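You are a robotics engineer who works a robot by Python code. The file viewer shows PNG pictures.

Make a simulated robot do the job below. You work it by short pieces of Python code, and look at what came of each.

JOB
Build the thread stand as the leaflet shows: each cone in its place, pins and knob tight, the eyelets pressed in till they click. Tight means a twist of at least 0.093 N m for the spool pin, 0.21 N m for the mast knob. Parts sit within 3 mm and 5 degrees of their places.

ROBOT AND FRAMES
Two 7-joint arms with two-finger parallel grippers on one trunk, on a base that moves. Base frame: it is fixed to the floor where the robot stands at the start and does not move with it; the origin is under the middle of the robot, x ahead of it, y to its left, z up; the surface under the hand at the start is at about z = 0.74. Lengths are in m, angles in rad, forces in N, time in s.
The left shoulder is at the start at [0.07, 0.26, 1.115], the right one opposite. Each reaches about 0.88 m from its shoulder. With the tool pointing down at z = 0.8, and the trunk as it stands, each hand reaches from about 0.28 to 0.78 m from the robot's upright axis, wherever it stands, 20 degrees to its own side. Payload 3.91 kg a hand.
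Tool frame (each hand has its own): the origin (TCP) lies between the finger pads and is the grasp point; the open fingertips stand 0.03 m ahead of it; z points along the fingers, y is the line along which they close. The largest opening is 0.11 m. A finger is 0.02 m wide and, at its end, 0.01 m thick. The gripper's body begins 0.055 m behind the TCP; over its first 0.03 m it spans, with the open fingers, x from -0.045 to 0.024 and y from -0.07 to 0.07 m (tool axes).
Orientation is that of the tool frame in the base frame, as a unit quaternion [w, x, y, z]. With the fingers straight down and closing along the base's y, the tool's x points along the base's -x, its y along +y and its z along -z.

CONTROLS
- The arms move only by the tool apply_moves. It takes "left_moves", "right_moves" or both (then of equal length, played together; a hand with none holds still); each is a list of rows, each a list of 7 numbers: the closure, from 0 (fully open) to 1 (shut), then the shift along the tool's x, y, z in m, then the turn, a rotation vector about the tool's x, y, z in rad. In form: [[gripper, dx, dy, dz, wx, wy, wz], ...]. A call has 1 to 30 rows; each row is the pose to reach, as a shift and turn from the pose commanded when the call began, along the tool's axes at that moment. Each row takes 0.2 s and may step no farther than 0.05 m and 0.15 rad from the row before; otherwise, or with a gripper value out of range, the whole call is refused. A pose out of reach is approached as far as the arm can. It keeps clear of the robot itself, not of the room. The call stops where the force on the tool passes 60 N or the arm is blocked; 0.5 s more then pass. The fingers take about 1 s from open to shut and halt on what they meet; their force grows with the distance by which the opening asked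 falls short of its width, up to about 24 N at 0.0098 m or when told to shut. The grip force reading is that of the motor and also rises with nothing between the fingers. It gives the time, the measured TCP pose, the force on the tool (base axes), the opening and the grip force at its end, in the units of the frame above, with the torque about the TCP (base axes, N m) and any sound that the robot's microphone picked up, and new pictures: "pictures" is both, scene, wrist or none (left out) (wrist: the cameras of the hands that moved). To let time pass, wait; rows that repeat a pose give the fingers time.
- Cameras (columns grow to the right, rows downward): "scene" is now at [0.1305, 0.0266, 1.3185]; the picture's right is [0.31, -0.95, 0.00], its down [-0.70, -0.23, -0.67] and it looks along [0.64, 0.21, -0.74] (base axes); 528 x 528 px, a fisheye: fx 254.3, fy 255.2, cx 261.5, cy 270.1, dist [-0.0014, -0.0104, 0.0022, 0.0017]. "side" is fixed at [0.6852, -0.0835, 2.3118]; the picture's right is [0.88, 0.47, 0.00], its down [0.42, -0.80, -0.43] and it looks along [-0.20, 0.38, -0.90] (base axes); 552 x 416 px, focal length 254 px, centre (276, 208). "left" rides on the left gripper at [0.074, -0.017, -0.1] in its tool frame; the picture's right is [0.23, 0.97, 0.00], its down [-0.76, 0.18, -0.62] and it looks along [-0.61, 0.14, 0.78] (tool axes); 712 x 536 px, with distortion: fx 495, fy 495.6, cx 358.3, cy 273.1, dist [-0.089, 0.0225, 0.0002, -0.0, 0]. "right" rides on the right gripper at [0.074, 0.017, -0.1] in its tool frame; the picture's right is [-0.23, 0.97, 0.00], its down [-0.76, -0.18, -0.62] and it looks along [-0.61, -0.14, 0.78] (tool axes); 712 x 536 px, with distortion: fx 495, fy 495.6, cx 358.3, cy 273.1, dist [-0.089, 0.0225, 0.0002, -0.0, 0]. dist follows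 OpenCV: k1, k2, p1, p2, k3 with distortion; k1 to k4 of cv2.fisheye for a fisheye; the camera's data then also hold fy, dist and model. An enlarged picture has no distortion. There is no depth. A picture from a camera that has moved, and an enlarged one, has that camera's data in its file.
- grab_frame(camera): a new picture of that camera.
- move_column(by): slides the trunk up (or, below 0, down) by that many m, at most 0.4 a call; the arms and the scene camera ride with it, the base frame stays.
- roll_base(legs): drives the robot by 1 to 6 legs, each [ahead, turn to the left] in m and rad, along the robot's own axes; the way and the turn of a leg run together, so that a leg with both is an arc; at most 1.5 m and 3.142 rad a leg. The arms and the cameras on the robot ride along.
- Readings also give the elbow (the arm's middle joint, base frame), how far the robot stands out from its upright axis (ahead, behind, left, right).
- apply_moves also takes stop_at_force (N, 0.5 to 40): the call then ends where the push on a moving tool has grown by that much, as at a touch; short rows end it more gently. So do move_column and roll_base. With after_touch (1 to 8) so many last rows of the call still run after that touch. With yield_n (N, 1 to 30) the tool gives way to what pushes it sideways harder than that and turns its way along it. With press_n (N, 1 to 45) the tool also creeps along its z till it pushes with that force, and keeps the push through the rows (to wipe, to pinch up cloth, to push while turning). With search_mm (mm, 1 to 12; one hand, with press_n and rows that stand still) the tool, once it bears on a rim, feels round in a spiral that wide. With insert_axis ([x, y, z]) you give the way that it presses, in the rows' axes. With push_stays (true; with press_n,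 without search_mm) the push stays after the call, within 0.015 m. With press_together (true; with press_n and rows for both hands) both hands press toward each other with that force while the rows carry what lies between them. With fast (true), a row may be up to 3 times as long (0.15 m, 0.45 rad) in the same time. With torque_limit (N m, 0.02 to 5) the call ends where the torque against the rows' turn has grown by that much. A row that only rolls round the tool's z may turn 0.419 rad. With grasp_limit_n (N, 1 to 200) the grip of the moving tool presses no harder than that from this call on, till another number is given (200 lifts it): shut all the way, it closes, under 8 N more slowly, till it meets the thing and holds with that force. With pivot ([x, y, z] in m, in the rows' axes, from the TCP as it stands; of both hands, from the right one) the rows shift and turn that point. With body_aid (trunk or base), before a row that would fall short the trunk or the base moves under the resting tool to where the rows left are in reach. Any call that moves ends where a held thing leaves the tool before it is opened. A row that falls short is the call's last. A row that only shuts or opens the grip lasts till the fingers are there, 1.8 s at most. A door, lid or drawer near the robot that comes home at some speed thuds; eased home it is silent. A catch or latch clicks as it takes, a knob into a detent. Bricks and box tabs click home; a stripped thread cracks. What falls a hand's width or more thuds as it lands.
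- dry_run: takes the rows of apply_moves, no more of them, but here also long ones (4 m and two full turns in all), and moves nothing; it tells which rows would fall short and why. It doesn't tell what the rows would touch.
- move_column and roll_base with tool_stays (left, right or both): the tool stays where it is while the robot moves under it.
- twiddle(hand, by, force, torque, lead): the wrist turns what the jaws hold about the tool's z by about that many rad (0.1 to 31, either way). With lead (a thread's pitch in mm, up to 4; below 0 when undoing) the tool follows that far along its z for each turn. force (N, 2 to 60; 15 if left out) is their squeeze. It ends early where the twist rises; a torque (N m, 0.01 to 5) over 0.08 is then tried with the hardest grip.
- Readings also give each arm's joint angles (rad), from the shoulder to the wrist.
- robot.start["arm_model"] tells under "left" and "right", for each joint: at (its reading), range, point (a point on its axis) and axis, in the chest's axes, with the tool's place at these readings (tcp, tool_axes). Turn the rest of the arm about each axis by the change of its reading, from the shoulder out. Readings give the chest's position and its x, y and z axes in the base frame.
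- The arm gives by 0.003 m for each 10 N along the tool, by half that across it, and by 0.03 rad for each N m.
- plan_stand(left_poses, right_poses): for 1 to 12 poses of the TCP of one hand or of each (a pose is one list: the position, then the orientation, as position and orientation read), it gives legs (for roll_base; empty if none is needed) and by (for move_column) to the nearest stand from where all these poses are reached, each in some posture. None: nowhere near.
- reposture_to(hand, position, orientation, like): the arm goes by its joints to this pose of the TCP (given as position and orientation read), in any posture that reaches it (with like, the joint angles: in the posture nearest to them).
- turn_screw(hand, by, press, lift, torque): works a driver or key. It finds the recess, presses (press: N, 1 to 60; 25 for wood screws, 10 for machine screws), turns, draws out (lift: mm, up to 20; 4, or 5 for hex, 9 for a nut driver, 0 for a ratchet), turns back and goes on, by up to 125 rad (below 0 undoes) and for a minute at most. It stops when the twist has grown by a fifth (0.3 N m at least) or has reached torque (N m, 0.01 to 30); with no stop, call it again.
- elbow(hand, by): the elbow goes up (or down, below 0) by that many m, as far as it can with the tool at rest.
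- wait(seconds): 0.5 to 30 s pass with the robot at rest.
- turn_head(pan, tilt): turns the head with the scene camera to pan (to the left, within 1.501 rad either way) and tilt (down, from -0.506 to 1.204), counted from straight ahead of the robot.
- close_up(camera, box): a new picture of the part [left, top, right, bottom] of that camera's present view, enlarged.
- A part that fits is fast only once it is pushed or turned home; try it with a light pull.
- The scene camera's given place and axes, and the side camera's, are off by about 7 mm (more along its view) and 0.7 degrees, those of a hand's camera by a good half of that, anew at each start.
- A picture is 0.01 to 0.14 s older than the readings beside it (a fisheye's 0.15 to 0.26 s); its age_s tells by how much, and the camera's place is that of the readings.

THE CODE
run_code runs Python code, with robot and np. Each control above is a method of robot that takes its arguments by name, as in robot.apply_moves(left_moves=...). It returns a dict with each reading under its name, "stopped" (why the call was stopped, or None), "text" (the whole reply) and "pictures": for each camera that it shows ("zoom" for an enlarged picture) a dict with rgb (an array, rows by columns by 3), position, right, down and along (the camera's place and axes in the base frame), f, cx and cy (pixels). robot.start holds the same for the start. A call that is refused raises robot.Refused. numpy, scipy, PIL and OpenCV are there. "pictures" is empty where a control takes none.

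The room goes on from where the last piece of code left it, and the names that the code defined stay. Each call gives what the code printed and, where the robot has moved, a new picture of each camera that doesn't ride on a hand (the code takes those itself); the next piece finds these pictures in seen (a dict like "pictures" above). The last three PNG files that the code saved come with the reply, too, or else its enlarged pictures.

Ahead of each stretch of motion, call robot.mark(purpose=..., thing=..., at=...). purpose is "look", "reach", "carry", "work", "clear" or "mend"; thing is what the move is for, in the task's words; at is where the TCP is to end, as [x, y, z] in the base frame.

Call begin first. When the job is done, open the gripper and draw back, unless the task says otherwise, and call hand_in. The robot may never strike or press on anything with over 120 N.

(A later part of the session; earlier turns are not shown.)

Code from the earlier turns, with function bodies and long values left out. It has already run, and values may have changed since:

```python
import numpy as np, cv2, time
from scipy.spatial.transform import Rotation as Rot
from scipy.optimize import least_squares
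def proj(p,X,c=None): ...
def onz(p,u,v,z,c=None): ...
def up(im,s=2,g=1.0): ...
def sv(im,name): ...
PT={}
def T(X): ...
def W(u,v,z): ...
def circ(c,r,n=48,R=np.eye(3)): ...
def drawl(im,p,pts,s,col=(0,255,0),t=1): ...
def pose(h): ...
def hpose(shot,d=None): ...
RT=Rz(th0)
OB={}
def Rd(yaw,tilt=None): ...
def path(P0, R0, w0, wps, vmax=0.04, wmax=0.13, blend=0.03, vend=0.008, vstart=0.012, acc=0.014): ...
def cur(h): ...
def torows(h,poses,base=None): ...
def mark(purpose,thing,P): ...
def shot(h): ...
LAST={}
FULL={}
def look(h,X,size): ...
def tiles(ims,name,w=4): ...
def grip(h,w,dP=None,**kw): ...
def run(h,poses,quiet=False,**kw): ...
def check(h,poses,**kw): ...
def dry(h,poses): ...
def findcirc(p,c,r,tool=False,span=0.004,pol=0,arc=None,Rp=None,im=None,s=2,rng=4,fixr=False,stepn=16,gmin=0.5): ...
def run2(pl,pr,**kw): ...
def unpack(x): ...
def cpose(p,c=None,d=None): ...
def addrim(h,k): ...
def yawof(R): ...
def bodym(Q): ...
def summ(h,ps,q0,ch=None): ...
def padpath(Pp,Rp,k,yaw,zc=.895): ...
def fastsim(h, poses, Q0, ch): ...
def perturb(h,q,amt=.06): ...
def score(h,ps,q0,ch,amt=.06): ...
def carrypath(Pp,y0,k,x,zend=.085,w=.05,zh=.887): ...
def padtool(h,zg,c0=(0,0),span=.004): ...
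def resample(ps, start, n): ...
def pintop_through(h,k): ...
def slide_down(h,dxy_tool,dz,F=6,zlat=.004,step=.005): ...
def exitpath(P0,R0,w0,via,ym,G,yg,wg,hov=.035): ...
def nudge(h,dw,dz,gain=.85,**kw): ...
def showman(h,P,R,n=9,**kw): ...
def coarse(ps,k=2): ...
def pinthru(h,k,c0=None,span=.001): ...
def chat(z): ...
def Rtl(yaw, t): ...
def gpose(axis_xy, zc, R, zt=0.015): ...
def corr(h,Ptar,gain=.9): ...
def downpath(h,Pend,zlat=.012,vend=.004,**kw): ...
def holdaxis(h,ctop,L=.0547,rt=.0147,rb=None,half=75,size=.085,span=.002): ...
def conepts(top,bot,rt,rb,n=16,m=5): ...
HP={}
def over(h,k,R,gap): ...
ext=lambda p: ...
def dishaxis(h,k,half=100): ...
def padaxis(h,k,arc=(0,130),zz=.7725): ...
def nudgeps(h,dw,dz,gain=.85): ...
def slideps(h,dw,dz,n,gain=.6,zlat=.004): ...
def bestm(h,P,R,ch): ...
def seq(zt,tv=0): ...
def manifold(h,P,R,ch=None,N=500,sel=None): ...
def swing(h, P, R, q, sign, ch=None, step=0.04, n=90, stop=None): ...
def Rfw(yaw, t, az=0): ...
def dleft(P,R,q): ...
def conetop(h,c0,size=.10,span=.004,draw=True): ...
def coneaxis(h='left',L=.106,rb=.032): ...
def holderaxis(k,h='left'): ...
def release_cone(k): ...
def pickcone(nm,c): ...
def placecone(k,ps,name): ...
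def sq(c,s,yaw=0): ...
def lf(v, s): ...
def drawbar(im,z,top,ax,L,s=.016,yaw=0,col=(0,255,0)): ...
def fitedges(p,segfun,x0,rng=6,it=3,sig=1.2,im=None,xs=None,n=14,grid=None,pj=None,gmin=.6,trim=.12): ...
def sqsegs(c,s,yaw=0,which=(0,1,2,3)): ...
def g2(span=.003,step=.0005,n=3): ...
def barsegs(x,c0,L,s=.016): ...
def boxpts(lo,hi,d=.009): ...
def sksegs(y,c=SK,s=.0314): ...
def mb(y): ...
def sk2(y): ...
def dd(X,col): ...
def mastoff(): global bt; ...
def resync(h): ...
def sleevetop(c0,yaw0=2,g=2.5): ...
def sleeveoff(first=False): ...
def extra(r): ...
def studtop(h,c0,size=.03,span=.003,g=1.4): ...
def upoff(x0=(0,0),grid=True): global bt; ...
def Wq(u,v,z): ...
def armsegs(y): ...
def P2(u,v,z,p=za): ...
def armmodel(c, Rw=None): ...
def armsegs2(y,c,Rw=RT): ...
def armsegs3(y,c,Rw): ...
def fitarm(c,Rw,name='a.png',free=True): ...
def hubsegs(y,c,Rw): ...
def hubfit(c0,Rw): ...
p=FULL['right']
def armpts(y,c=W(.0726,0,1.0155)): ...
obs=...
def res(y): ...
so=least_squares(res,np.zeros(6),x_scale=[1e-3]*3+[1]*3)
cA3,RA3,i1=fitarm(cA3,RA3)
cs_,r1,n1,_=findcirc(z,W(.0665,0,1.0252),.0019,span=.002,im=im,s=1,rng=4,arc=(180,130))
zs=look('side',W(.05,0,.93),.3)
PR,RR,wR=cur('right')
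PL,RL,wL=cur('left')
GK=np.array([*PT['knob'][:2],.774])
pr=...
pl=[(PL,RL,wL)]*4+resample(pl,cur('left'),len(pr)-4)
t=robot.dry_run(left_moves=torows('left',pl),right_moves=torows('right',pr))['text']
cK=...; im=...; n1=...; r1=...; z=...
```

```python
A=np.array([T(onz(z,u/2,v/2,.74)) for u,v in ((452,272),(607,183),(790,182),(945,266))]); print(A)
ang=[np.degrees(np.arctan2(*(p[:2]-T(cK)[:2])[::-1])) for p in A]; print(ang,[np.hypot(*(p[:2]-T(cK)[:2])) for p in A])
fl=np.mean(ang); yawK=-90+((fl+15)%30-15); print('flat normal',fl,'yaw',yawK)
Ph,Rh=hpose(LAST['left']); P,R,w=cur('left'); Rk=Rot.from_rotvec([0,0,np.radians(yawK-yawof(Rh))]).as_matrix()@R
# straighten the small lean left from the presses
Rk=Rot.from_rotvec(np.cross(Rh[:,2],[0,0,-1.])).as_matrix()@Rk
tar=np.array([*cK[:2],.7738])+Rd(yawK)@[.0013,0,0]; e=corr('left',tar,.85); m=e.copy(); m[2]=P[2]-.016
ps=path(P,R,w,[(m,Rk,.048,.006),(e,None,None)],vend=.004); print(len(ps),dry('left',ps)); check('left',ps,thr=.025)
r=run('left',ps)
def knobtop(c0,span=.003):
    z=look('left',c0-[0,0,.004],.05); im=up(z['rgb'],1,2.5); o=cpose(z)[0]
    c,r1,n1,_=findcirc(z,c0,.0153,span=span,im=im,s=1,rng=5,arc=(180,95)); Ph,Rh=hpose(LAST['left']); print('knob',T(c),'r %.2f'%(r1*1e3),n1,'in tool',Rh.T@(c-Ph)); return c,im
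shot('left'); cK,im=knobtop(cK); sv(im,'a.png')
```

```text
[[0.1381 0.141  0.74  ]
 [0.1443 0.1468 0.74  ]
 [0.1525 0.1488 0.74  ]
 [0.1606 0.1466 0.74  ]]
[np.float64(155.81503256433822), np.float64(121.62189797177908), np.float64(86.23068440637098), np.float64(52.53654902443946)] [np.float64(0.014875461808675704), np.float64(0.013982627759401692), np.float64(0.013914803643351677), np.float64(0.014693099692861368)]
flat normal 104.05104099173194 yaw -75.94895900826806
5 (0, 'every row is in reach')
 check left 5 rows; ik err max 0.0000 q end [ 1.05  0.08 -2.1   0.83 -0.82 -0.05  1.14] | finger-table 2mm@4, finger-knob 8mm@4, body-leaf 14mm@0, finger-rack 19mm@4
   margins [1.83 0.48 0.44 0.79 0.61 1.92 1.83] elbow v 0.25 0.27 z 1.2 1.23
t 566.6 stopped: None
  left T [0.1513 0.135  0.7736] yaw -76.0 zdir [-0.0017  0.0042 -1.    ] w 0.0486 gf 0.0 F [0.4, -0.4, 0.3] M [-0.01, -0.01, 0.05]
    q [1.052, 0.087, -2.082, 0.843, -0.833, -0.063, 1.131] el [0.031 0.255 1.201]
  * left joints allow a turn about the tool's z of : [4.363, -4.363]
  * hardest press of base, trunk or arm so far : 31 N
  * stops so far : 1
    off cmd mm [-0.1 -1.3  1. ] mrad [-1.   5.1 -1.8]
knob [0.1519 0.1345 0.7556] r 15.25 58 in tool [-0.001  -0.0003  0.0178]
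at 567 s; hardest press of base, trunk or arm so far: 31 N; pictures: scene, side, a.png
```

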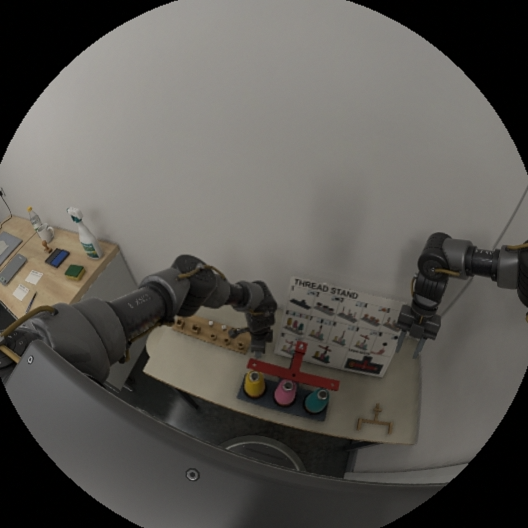

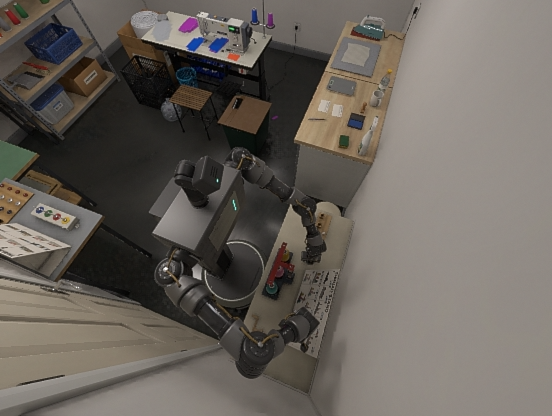

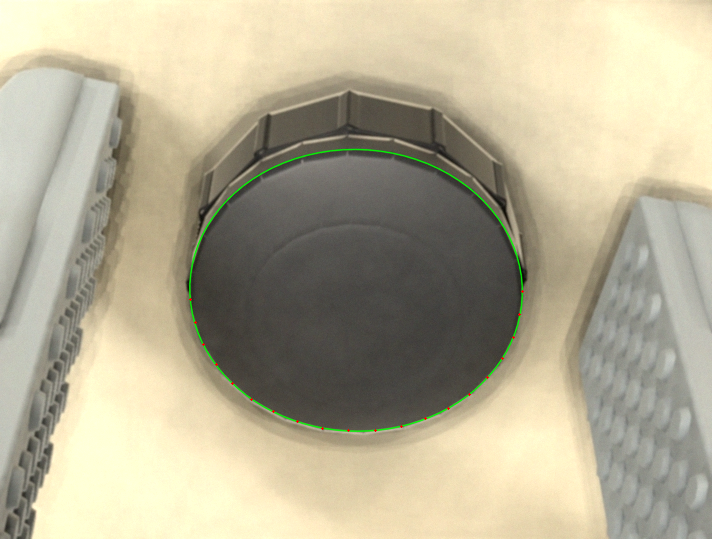

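```python
r=grip('left',.017); shot('left'); cK,im0=knobtop(cK); Ph,Rh=hpose(LAST['left']); KT=Rh.T@(cK-Ph); KB=KT+[0,0,.0156]; OB.pop('knob',None)
HP['left']=conepts(KT,KB,.0157,.0157)
P,R,w=cur('left'); offL=Ph-P
Rt=Rot.from_rotvec(RT@np.array([0,-np.radians(3.0),0])).as_matrix()@Rot.from_rotvec([0,0,np.radians(-90-yawof(Rh))]).as_matrix()@R
axM=RT@np.array([-np.sin(np.radians(3)),0,np.cos(np.radians(3))]); print((RT.T@Rt)[:,2])
HK=PT['upTop']+axM*.036-Rt@KB-offL
ps=path(P,R,w,[(P+[0,0,.10],None,None,.05),(W(.13,.115,1.06),Rt,None,.07),(HK+[0,0,.008],None,None,.008),(HK,None,None)],vend=.005)
d=dry('left',ps+[(HK-axM*.045,Rt,w)]); print(len(ps),d); check('left',ps,held=HP['left'],thr=.03)
if d[0]==0:
    mark('carry','knob',HK-axM*.04)
    r=run('left',ps); shot('left'); Ph,Rh=hpose(LAST['left'])
    z=look('left',PT['upTop']-[0,0,.004],.06); im=up(z['rgb'],1,1.5); zK=z
    drawl(im,z,circ(PT['upTop'],.002),1)
    tiles([im,FULL['left']['rgb']],'a.png',2)
```

```text
t 567.4 stopped: None
  left T [0.1514 0.1351 0.7735] yaw -76.0 zdir [-0.0017  0.0042 -1.    ] w 0.0307 gf 24.3 F [-0.1, 0.4, 0.2] M [-0.02, -0.01, 0.01]
    q [1.052, 0.086, -2.082, 0.841, -0.833, -0.063, 1.131] el [0.031 0.255 1.201]
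  * left joints allow a turn about the tool's z of : [4.363, -4.363]
  * hardest press of base, trunk or arm so far : 31 N
  * stops so far : 1
    off cmd mm [-0.1 -1.2  0.9] mrad [-1.   5.1 -1.8]
knob [0.1523 0.1345 0.7556] r 15.30 55 in tool [-0.0011  0.      0.0177]
[ 0.0569  0.0041 -0.9984]
13 (0, 'every row is in reach')
 check left 13 rows; ik err max 0.0001 q end [ 1.62  0.01 -1.79  1.86 -1.37 -0.07  1.86] | held-table 18mm@0, finger-table 22mm@0, body-leaf 23mm@0, held-rack 26mm@0, finger-rack 28mm@0
   margins [1.34 0.41 0.5  0.65 0.09 1.81 1.14] elbow v 0.22 0.33 z 1.21 1.42
t 570.6 stopped: None
  left T [0.0629 0.0038 1.094 ] yaw -89.8 zdir [ 0.0538 -0.0005 -0.9986] w 0.0307 gf 23.7 F [1.0, -0.3, 0.2] M [-0.03, -0.03, -0.03]
    q [1.721, -0.012, -1.927, 1.876, -1.201, -0.012, 1.888] el [0.082 0.216 1.45 ]
  * left joints allow a turn about the tool's z of : [5.061, -1.047]
  * hardest press of base, trunk or arm so far : 31 N
  * stops so far : 1
    off cmd mm [2.5 2.4 0.3] mrad [-4.7  3.1  2. ]
at 571 s; hardest press of base, trunk or arm so far: 31 N; pictures: scene, side, a.png
```

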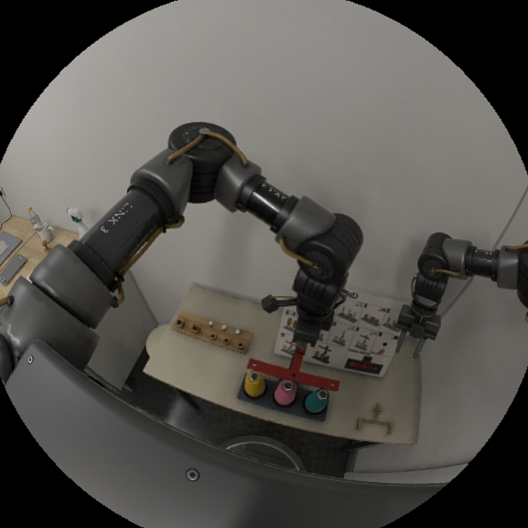

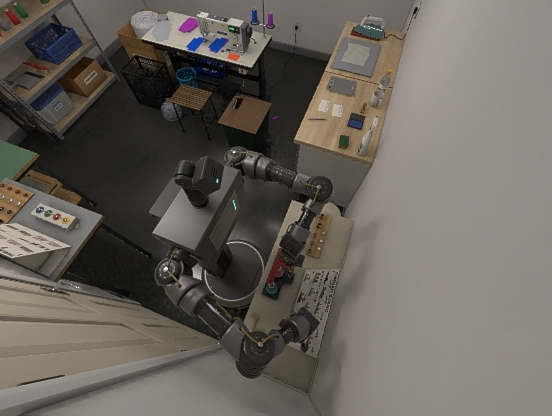

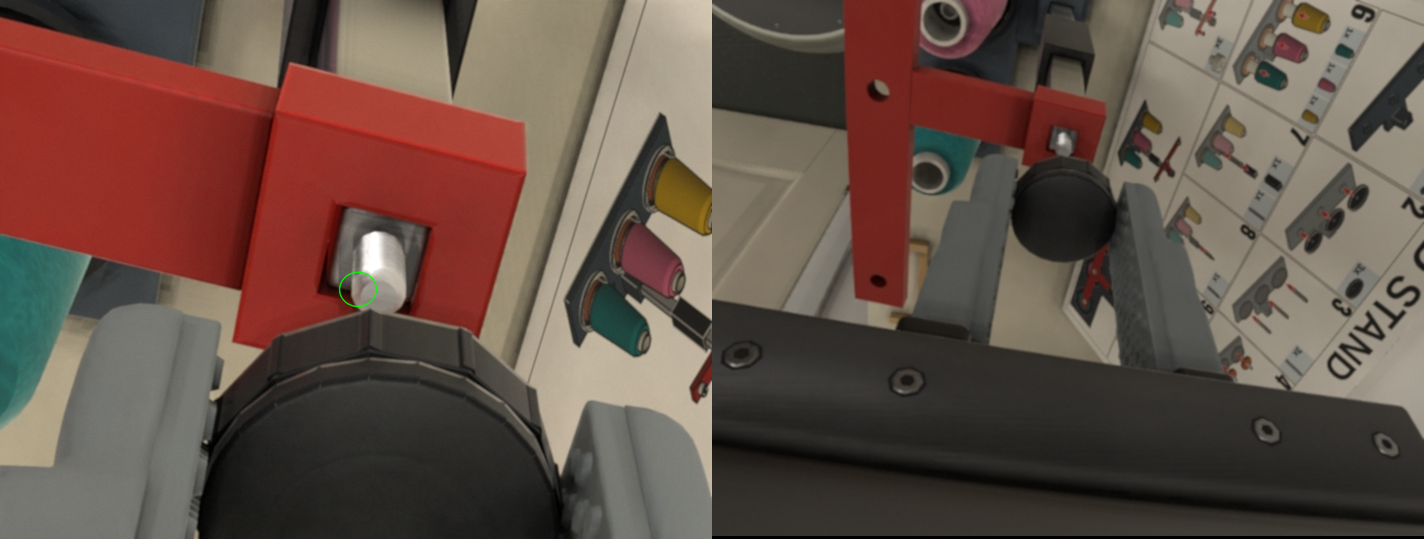

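```python
z=look('left',PT['upTop']+RT@[.002,0,-.003],.025); im=up(z['rgb'],1,1.2)
cS,r1,n1,_=findcirc(z,PT['upTop']+RT@[.0022,0,-.001],.003,span=.0015,im=im,s=1,rng=4,arc=(180,100),fixr=True); cS=cS+[0,0,.001]; print('stud',T(cS),n1)
drawl(im,z,circ(cS,.0019),1,(255,255,0))
p=FULL['left']; im2=up(p['rgb'],1,1.6)
def armsegsL(y,c,Rw):
    Rr=Rw@Rot.from_rotvec(np.radians(y[3:6])).as_matrix(); c=c+RT@y[:3]; f=lambda u,v,z:c+Rr@np.array([u,v,z])
    return [(f(.014,.014,-.0155),f(-.014,.014,-.0155)),(f(.014,.014,0),f(.014,-.012,0)),(f(.014,.014,0),f(.014,.014,-.0155)),(f(-.014,.011,-.0155),f(-.06,.011,-.0155)),(f(-.014,-.011,-.007),f(-.06,-.011,-.007)),
            (f(-.088,.03,-.007),f(-.088,-.115,-.007)),(f(-.088,-.115,-.007),f(-.062,-.115,-.007)),(f(-.062,-.03,-.007),f(-.062,-.115,-.007))]
def fitarmL(c,Rw,grid=True):
    p=FULL['left']; im2=up(p['rgb'],1,1.6)
    y,n,e=fitedges(p,lambda y:armsegsL(y,c,Rw),np.zeros(6),rng=5,sig=.8,im=im2,xs=[1e-3]*3+[1.]*3,n=16,it=5,grid=g2(.003,n=6) if grid else None)
    c=c+RT@y[:3]; Rw=Rw@Rot.from_rotvec(np.radians(y[3:6])).as_matrix(); print('arm',T(c),np.degrees(Rot.from_matrix(RT.T@Rw).as_rotvec()).round(2),n,round(e,2)); return c,Rw,im2
cA4,RA4,im2=fitarmL(W(.0675,0,1.016),RT@Rot.from_rotvec(np.radians([0,-5.8,.3])).as_matrix())
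z3=look('left',W(.071,.008,.93),.09); im3=up(z3['rgb'],1,1.5)
for ang,col in ((3.0,(0,255,0)),):
    ax=RT@np.array([-np.sin(np.radians(ang)),0,np.cos(np.radians(ang))]); drawbar(im3,z3,cS-ax*.0265,ax,.066,.016,0,col)
tiles([im,im2,im3],'a.png',2)
print('stud in tool',Rh.T@(cS-Ph),'knob bottom',KB)
```

```text
stud [ 0.0671 -0.0005  1.0252] 40
arm [ 0.0683 -0.0034  1.0098] [-1.03 -4.64  0.41] 127 0.37
stud in tool [-0.0037  0.0001  0.0693] knob bottom [-0.0011  0.      0.0333]
at 571 s; hardest press of base, trunk or arm so far: 31 N; pictures: a.png
```

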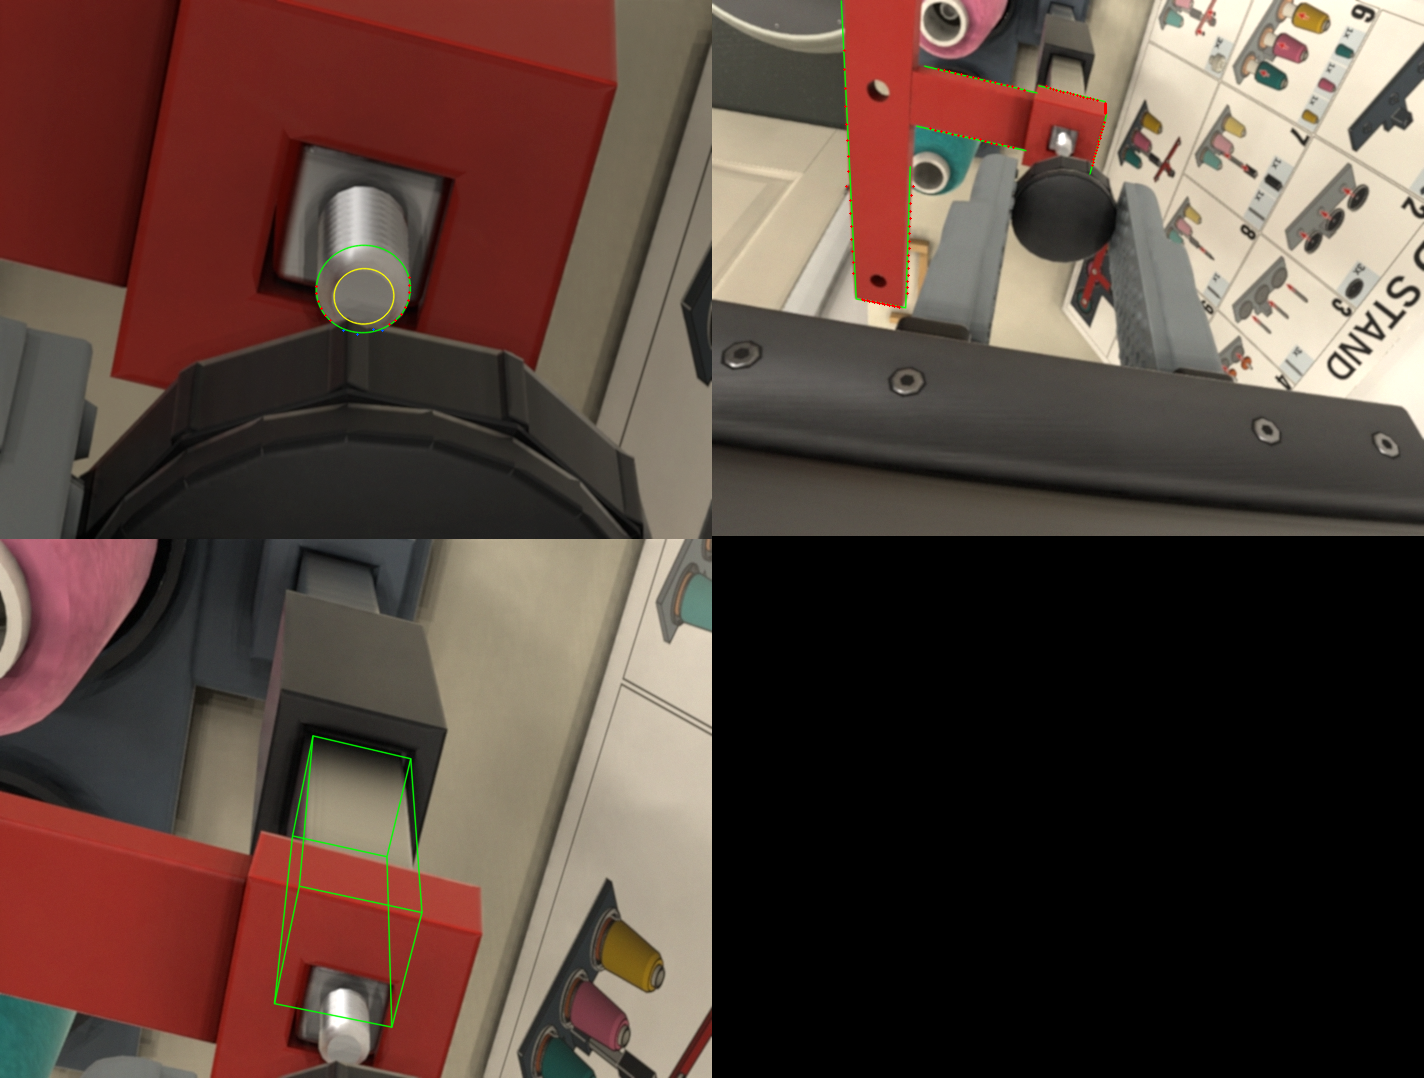

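```python
RH5=RT@Rot.from_rotvec(np.radians([0,-5.3,.4])).as_matrix()
def hubL(c0,grid=True):
    z=look('left',c0+RT@[0,.008,-.004],.05); im=up(z['rgb'],1,1.5)
    def sg(y):
        c=c0+RT@[y[0],y[1],0]; f=lambda u,v,z:c+RH5@np.array([u,v,z])
        return [(f(.014,.014,-.0155),f(-.014,.014,-.0155)),(f(.014,.014,0),f(.014,.014,-.0155)),(f(-.014,.014,-.008),f(-.014,.014,-.0155)),(f(-.016,.011,-.0155),f(-.03,.011,-.0155))]
    y,n,e=fitedges(z,sg,[0,0],im=im,rng=5,grid=g2(.003,n=2) if grid else None); c=c0+RT@[y[0],y[1],0]; print('hub',T(c),n,round(e,2)); return c,im
h0,i0=hubL(W(.0675,0,1.016)); dSH=cS-h0
P,R,w=cur('left'); a=Rh.T@(cS-Ph)-KB; dl=Rh@np.array([a[0]*.85,a[1]*.85,0]); dz=Rh@np.array([0,0,a[2]-.0045])
r=run('left',[(P+dl*.7+dz*.3,R,w),(P+dl+dz*.7,R,w),(P+dl+dz*.92,R,w),(P+dl+dz,R,w)])
shot('left'); Ph,Rh=hpose(LAST['left']); h1,i1=hubL(h0); ck,i2=knobtop(Ph+Rh@KT,.001)
a=Rh.T@(h1+dSH-Ph)-KB; print('stud from knob bottom, tool',a)
shot('scene'); zs=look('scene',cS+[0,0,.005],.05); im3=cv2.resize(up(zs['rgb'],1,2.2)[174:354,174:354],None,fx=3,fy=3,interpolation=cv2.INTER_CUBIC)
tiles([i0,i1,i2,im3],'a.png',2)
```

```text
hub [ 0.067  -0.0007  1.016 ] 56 0.49
t 571.9 stopped: None
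  left T [0.0633 0.0007 1.0652] yaw -89.8 zdir [ 0.0538 -0.0005 -0.9986] w 0.0307 gf 24.5 F [-0.7, 0.0, 0.9] M [-0.01, -0.02, -0.03]
    q [1.662, -0.026, -1.963, 1.834, -1.182, -0.065, 1.861] el [0.084 0.212 1.424]
  * left joints allow a turn about the tool's z of : [5.061, -1.222]
  * hardest press of base, trunk or arm so far : 31 N
  * stops so far : 1
    off cmd mm [1.1 1.5 2.9] mrad [-4.7  3.1  2. ]
hub [ 0.0662 -0.0013  1.016 ] 56 0.76
knob [ 0.064  -0.0006  1.0472] r 15.38 49 in tool [-0.0012  0.0004  0.0177]
stud from knob bottom, tool [-0.0006  0.0015  0.0065]
at 572 s; hardest press of base, trunk or arm so far: 31 N; pictures: scene, side, a.png
```

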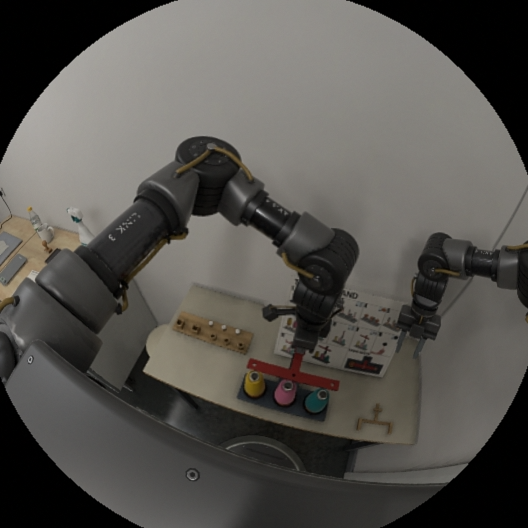

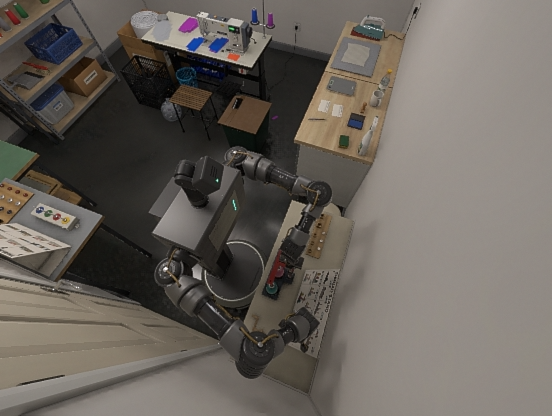

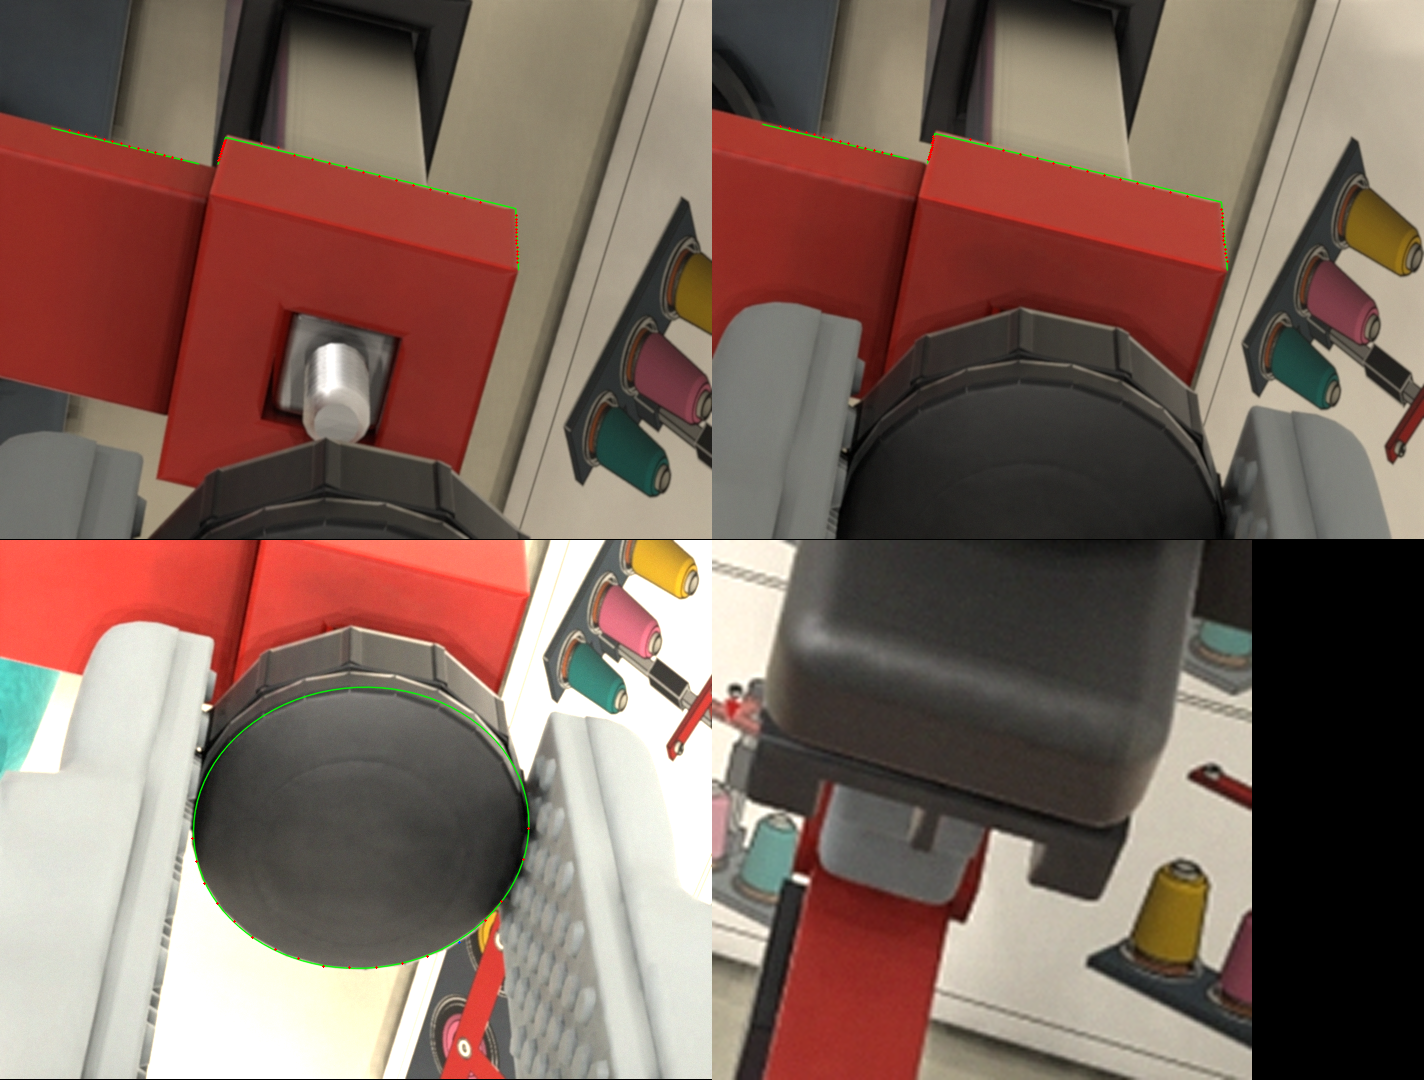

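```python
P,R,w=cur('left'); dl=Rh@np.array([-.0004,.0012,0]); ez=Rh[:,2]; z_before=Ph[2]
ps=[(P+dl*.8+ez*.0015,R,w),(P+dl+ez*.0035,R,w)]+[(P+dl+ez*s,R,w) for s in np.arange(.006,.0181,.002)]
r=run('left',ps,stop_at_force=3); extra(r)
shot('left'); Ph,Rh=hpose(LAST['left']); h1,i1=hubL(h1); ck,i2=knobtop(Ph+Rh@KT,.001)
a=Rh.T@(h1+dSH-Ph)-KB; print('stud from knob bottom, tool',a); tiles([i1,i2],'a.png',2)
```

```text
t 573.1 stopped: stopped in row 4 (left hand): the force on the tool changed by as much as was asked; the commanded pose now lies on the row's line, as far along as the tool got
  left T [ 0.0652 -0.001   1.0605] yaw -89.8 zdir [ 0.0525  0.001  -0.9986] w 0.0307 gf 23.8 F [0.3, -1.1, 0.1] M [-0.01, 0.01, -0.02]
    q [1.651, -0.031, -1.967, 1.817, -1.18, -0.068, 1.848] el [0.087 0.21  1.418]
  * left joints allow a turn about the tool's z of : [5.061, -1.222]
  * hardest press of base, trunk or arm so far : 31 N
  * stops so far : 1
    off cmd mm [ 0.9  0.2 16.1] mrad [-3.2  4.4  2.1]
["stopped in row 4 (left hand): the force on the tool changed by as much as was asked; the commanded pose now lies on the row's line, as far along as the tool got"]
hub [ 0.0682 -0.0003  1.016 ] 55 0.77
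knob [ 0.0666 -0.0015  1.043 ] r 15.40 48 in tool [-0.0012  0.0004  0.0177]
stud from knob bottom, tool [0.0012 0.0011 0.0023]
at 573 s; hardest press of base, trunk or arm so far: 31 N; pictures: scene, side, a.png
```

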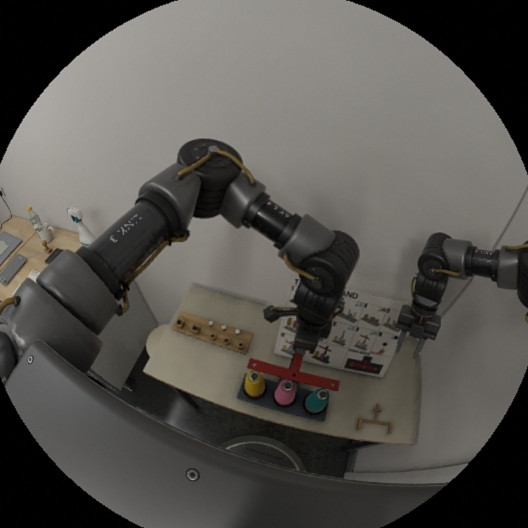

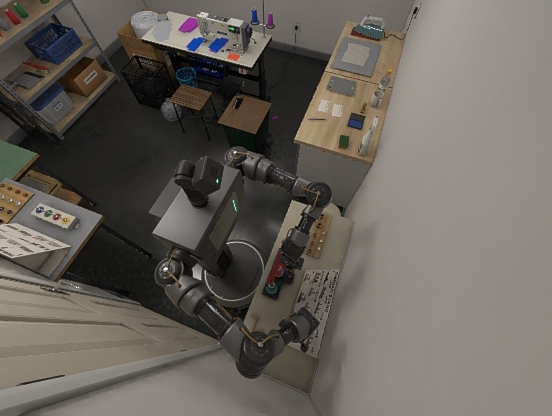

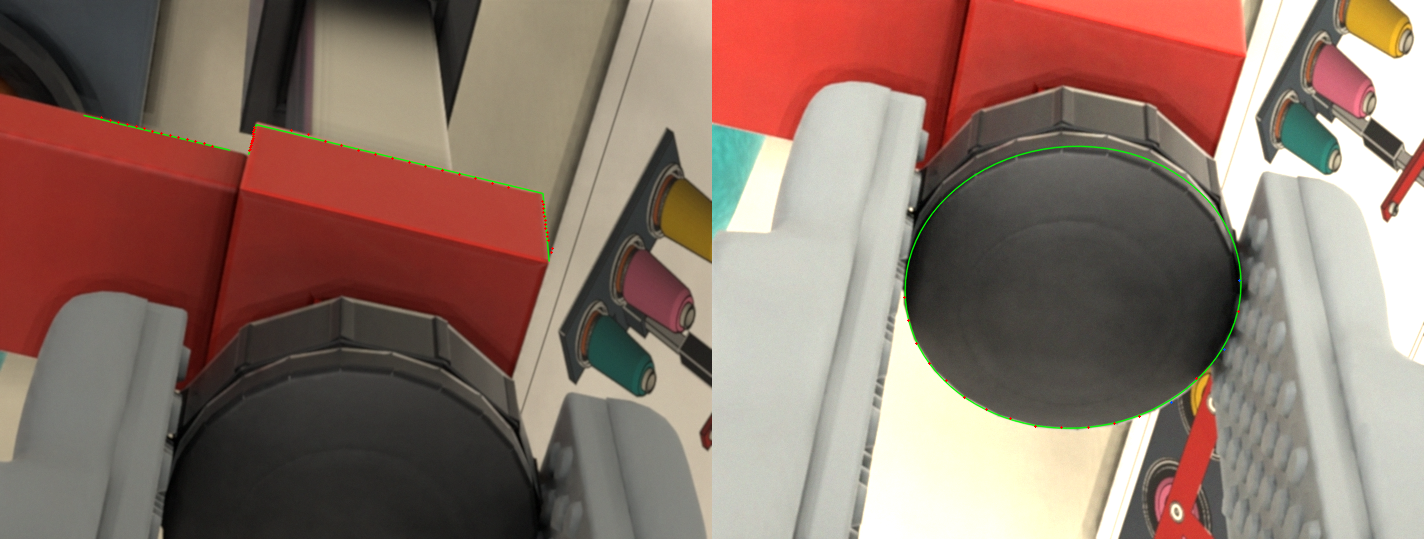

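```python
def hubL3(c0,Rw=RH5):
    z=look('left',c0+RT@[0,.008,-.004],.045); im=up(z['rgb'],1,1.5)
    def sg(y):
        c=c0+RT@y[:3]; Rr=Rw@Rot.from_rotvec([0,0,np.radians(y[3])]).as_matrix(); f=lambda u,v,z:c+Rr@np.array([u,v,z])
        return [(f(.014,.014,-.0155),f(-.014,.014,-.0155)),(f(.014,.014,-.001),f(.014,.014,-.0155)),(f(-.014,.014,-.008),f(-.014,.014,-.0155)),(f(.014,.014,-.0003),f(.014,.003,-.0003))]
    y,n,e=fitedges(z,sg,[0,0,0,0],im=im,rng=4,xs=[1e-3]*3+[1],it=4); c=c0+RT@y[:3]; Ph,Rh=hpose(LAST['left'])
    print('hub3',T(c),'yaw %.1f'%y[3],n,round(e,2),'in tool',Rh.T@(c-Ph)); return c,im
c3,i1=hubL3(h1)
shot('scene'); zs=look('scene',W(.06,0,1.02),.05); im3=cv2.resize(up(zs['rgb'],1,2.2)[184:344,184:344],None,fx=4,fy=4,interpolation=cv2.INTER_CUBIC)
def dd(X,col,sh=(0,0)):
    uv=(proj(zs,np.array(X))-[184,184]+sh)*4-.5; cv2.polylines(im3,[np.round(uv*16).astype(np.int32)],False,col,1,cv2.LINE_AA,4)
M_=armmodel(h1,RH5); dd(M_[0],(0,255,0)); dd(M_[3][:2],(0,255,0)); dd(M_[3][-2:],(0,255,0))
dd([Ph+Rh@np.array([x-.0013,-.0155-.008,zz]) for x,zz in ((-.01,.01),(-.01,.03),(.01,.03),(.01,.01))],(255,255,0))
tiles([i1,im3],'a.png',2)
```

```text
hub3 [ 0.068  -0.0003  1.0163] yaw -0.5 55 0.27 in tool [-0.      0.0004  0.0444]
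at 573 s; hardest press of base, trunk or arm so far: 31 N; pictures: a.png
```

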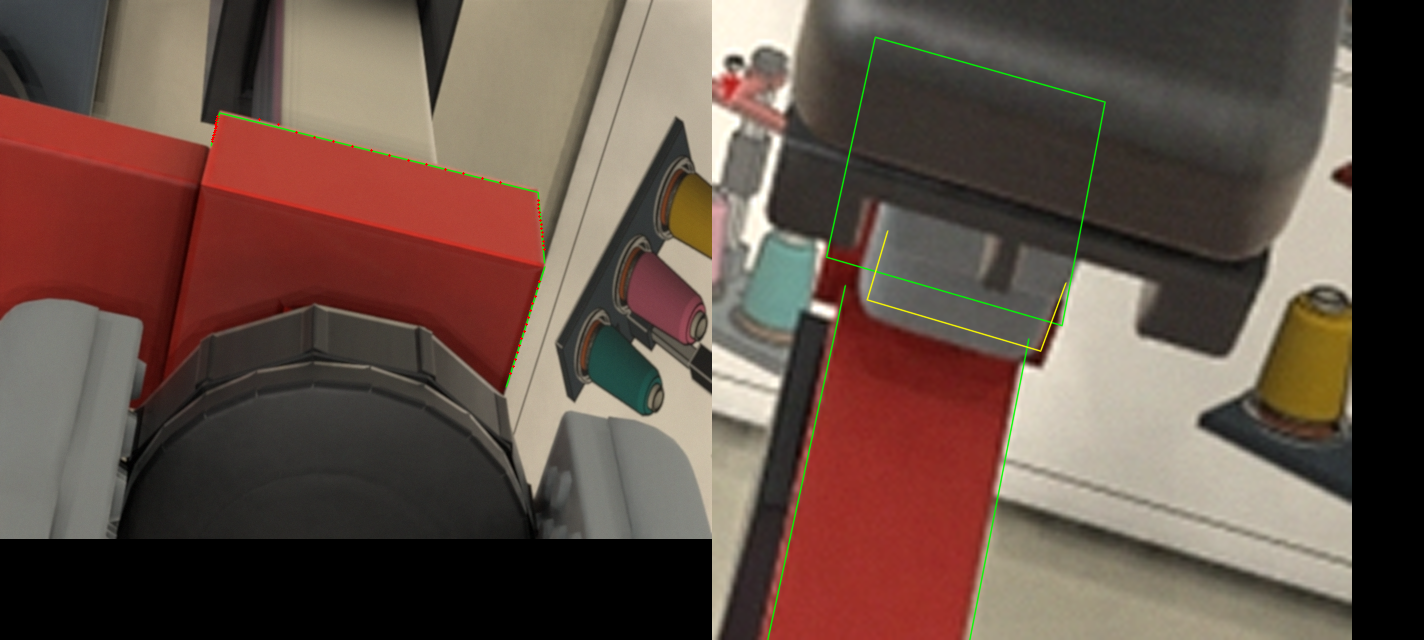

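```python
P,R,w=cur('left'); print('cmd-meas',(RT.T@(P-pose('left')[0])*1e3).round(1)); dl=Rh@np.array([.0016,.0005,0]); ez=Rh[:,2]
r=run('left',[(P+dl-ez*.0003,R,w),(P+dl,R,w)])
shot('left'); Ph,Rh=hpose(LAST['left']); c3,i1=hubL3(c3); a=Rh.T@(c3+dSH-Ph)-KB-[0,.0003,0]; print('offset',a)
if np.hypot(*a[:2])<.0009:
    P,R,w=cur('left')
    r=run('left',[(P+ez*s,R,w) for s in np.arange(.0015,.0121,.0015)],stop_at_force=4)
    shot('left'); Ph,Rh=hpose(LAST['left']); c3,i2=hubL3(c3); a=Rh.T@(c3+dSH-Ph)-KB-[0,.0003,0]; print('offset',a); tiles([i1,i2],'a.png',2)
```

```text
cmd-meas [-1.9 -0.2 -0.3]
t 573.9 stopped: None
  left T [0.0647 0.0009 1.0598] yaw -89.8 zdir [ 0.0538 -0.0005 -0.9986] w 0.0307 gf 23.8 F [0.3, -0.2, 0.2] M [-0.02, 0.01, 0.0]
    q [1.653, -0.026, -1.967, 1.824, -1.18, -0.07, 1.85] el [0.087 0.211 1.421]
  * left joints allow a turn about the tool's z of : [5.061, -1.222]
  * hardest press of base, trunk or arm so far : 31 N
  * stops so far : 1
    off cmd mm [ 0.9  0.5 -0.4] mrad [-4.7  3.1  2. ]
hub3 [ 0.0678 -0.0005  1.0161] yaw -0.4 28 0.32 in tool [-0.001  0.001  0.044]
offset [0.0003 0.0013 0.0015]
at 574 s; hardest press of base, trunk or arm so far: 31 N; pictures: scene, side, 916_zoom.png
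```

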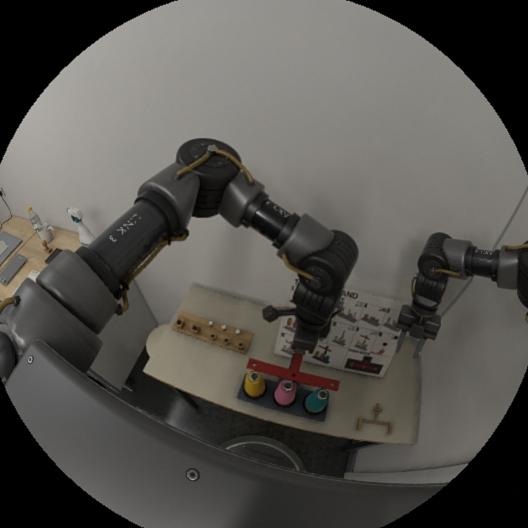

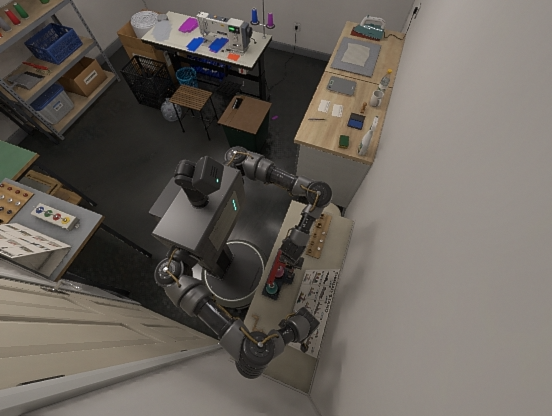

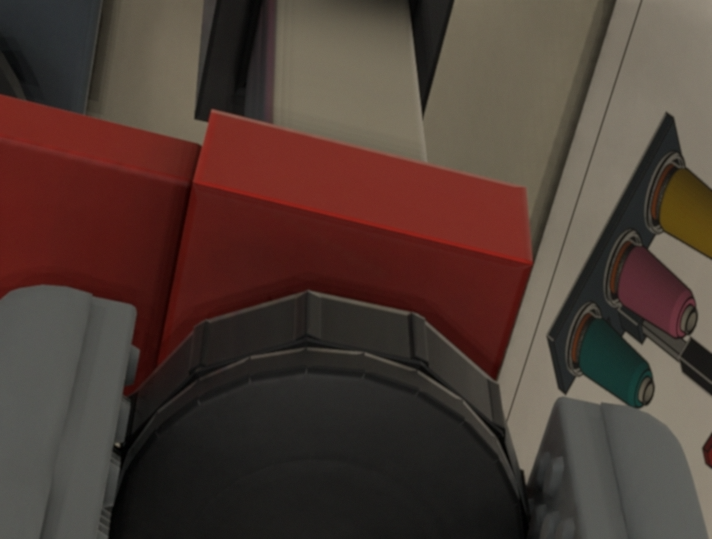

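```python
h1,_=hubL(np.array([*c3[:2],1.0162])); c3,i1=hubL3(h1); a=Rh.T@(c3+dSH-Ph)-KB-[0,.0003,0]; print('offset',a)
if np.hypot(*a[:2])<.0009:
    P,R,w=cur('left')
    r=run('left',[(P+ez*s,R,w) for s in np.arange(.0015,.0121,.0015)],stop_at_force=4)
    shot('left'); Ph,Rh=hpose(LAST['left']); h1,_=hubL(np.array([*c3[:2],1.0162])); c3,i2=hubL3(h1); a=Rh.T@(c3+dSH-Ph)-KB-[0,.0003,0]; print('offset',a); tiles([i1,i2],'a.png',2)
```

```text
hub [ 0.0673 -0.0004  1.0162] 55 1.04
hub3 [ 0.0672 -0.0008  1.0155] yaw -0.5 55 0.34 in tool [-0.0012  0.0005  0.0446]
offset [0.0001 0.0008 0.0021]
t 575.1 stopped: stopped in row 4 (left hand): the force on the tool changed by as much as was asked; the commanded pose now lies on the row's line, as far along as the tool got
  left T [0.0658 0.0003 1.0605] yaw -89.8 zdir [ 0.0538 -0.0005 -0.9986] w 0.0307 gf 23.8 F [0.5, 0.6, 1.2] M [0.02, 0.0, 0.01]
    q [1.651, -0.026, -1.967, 1.82, -1.18, -0.07, 1.848] el [0.085 0.214 1.42 ]
  * left joints allow a turn about the tool's z of : [5.061, -1.222]
  * hardest press of base, trunk or arm so far : 31 N
  * stops so far : 1
    off cmd mm [ 1.4 -0.1 12.3] mrad [-4.7  3.1  2. ]
hub [ 0.0678 -0.0004  1.0162] 55 0.87
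hub3 [ 0.0677 -0.0003  1.0167] yaw -0.6 55 0.56 in tool [-0.0008  0.0001  0.0437]
offset [0.0005 0.0004 0.0012]
at 575 s; hardest press of base, trunk or arm so far: 31 N; pictures: scene, side, a.png
```

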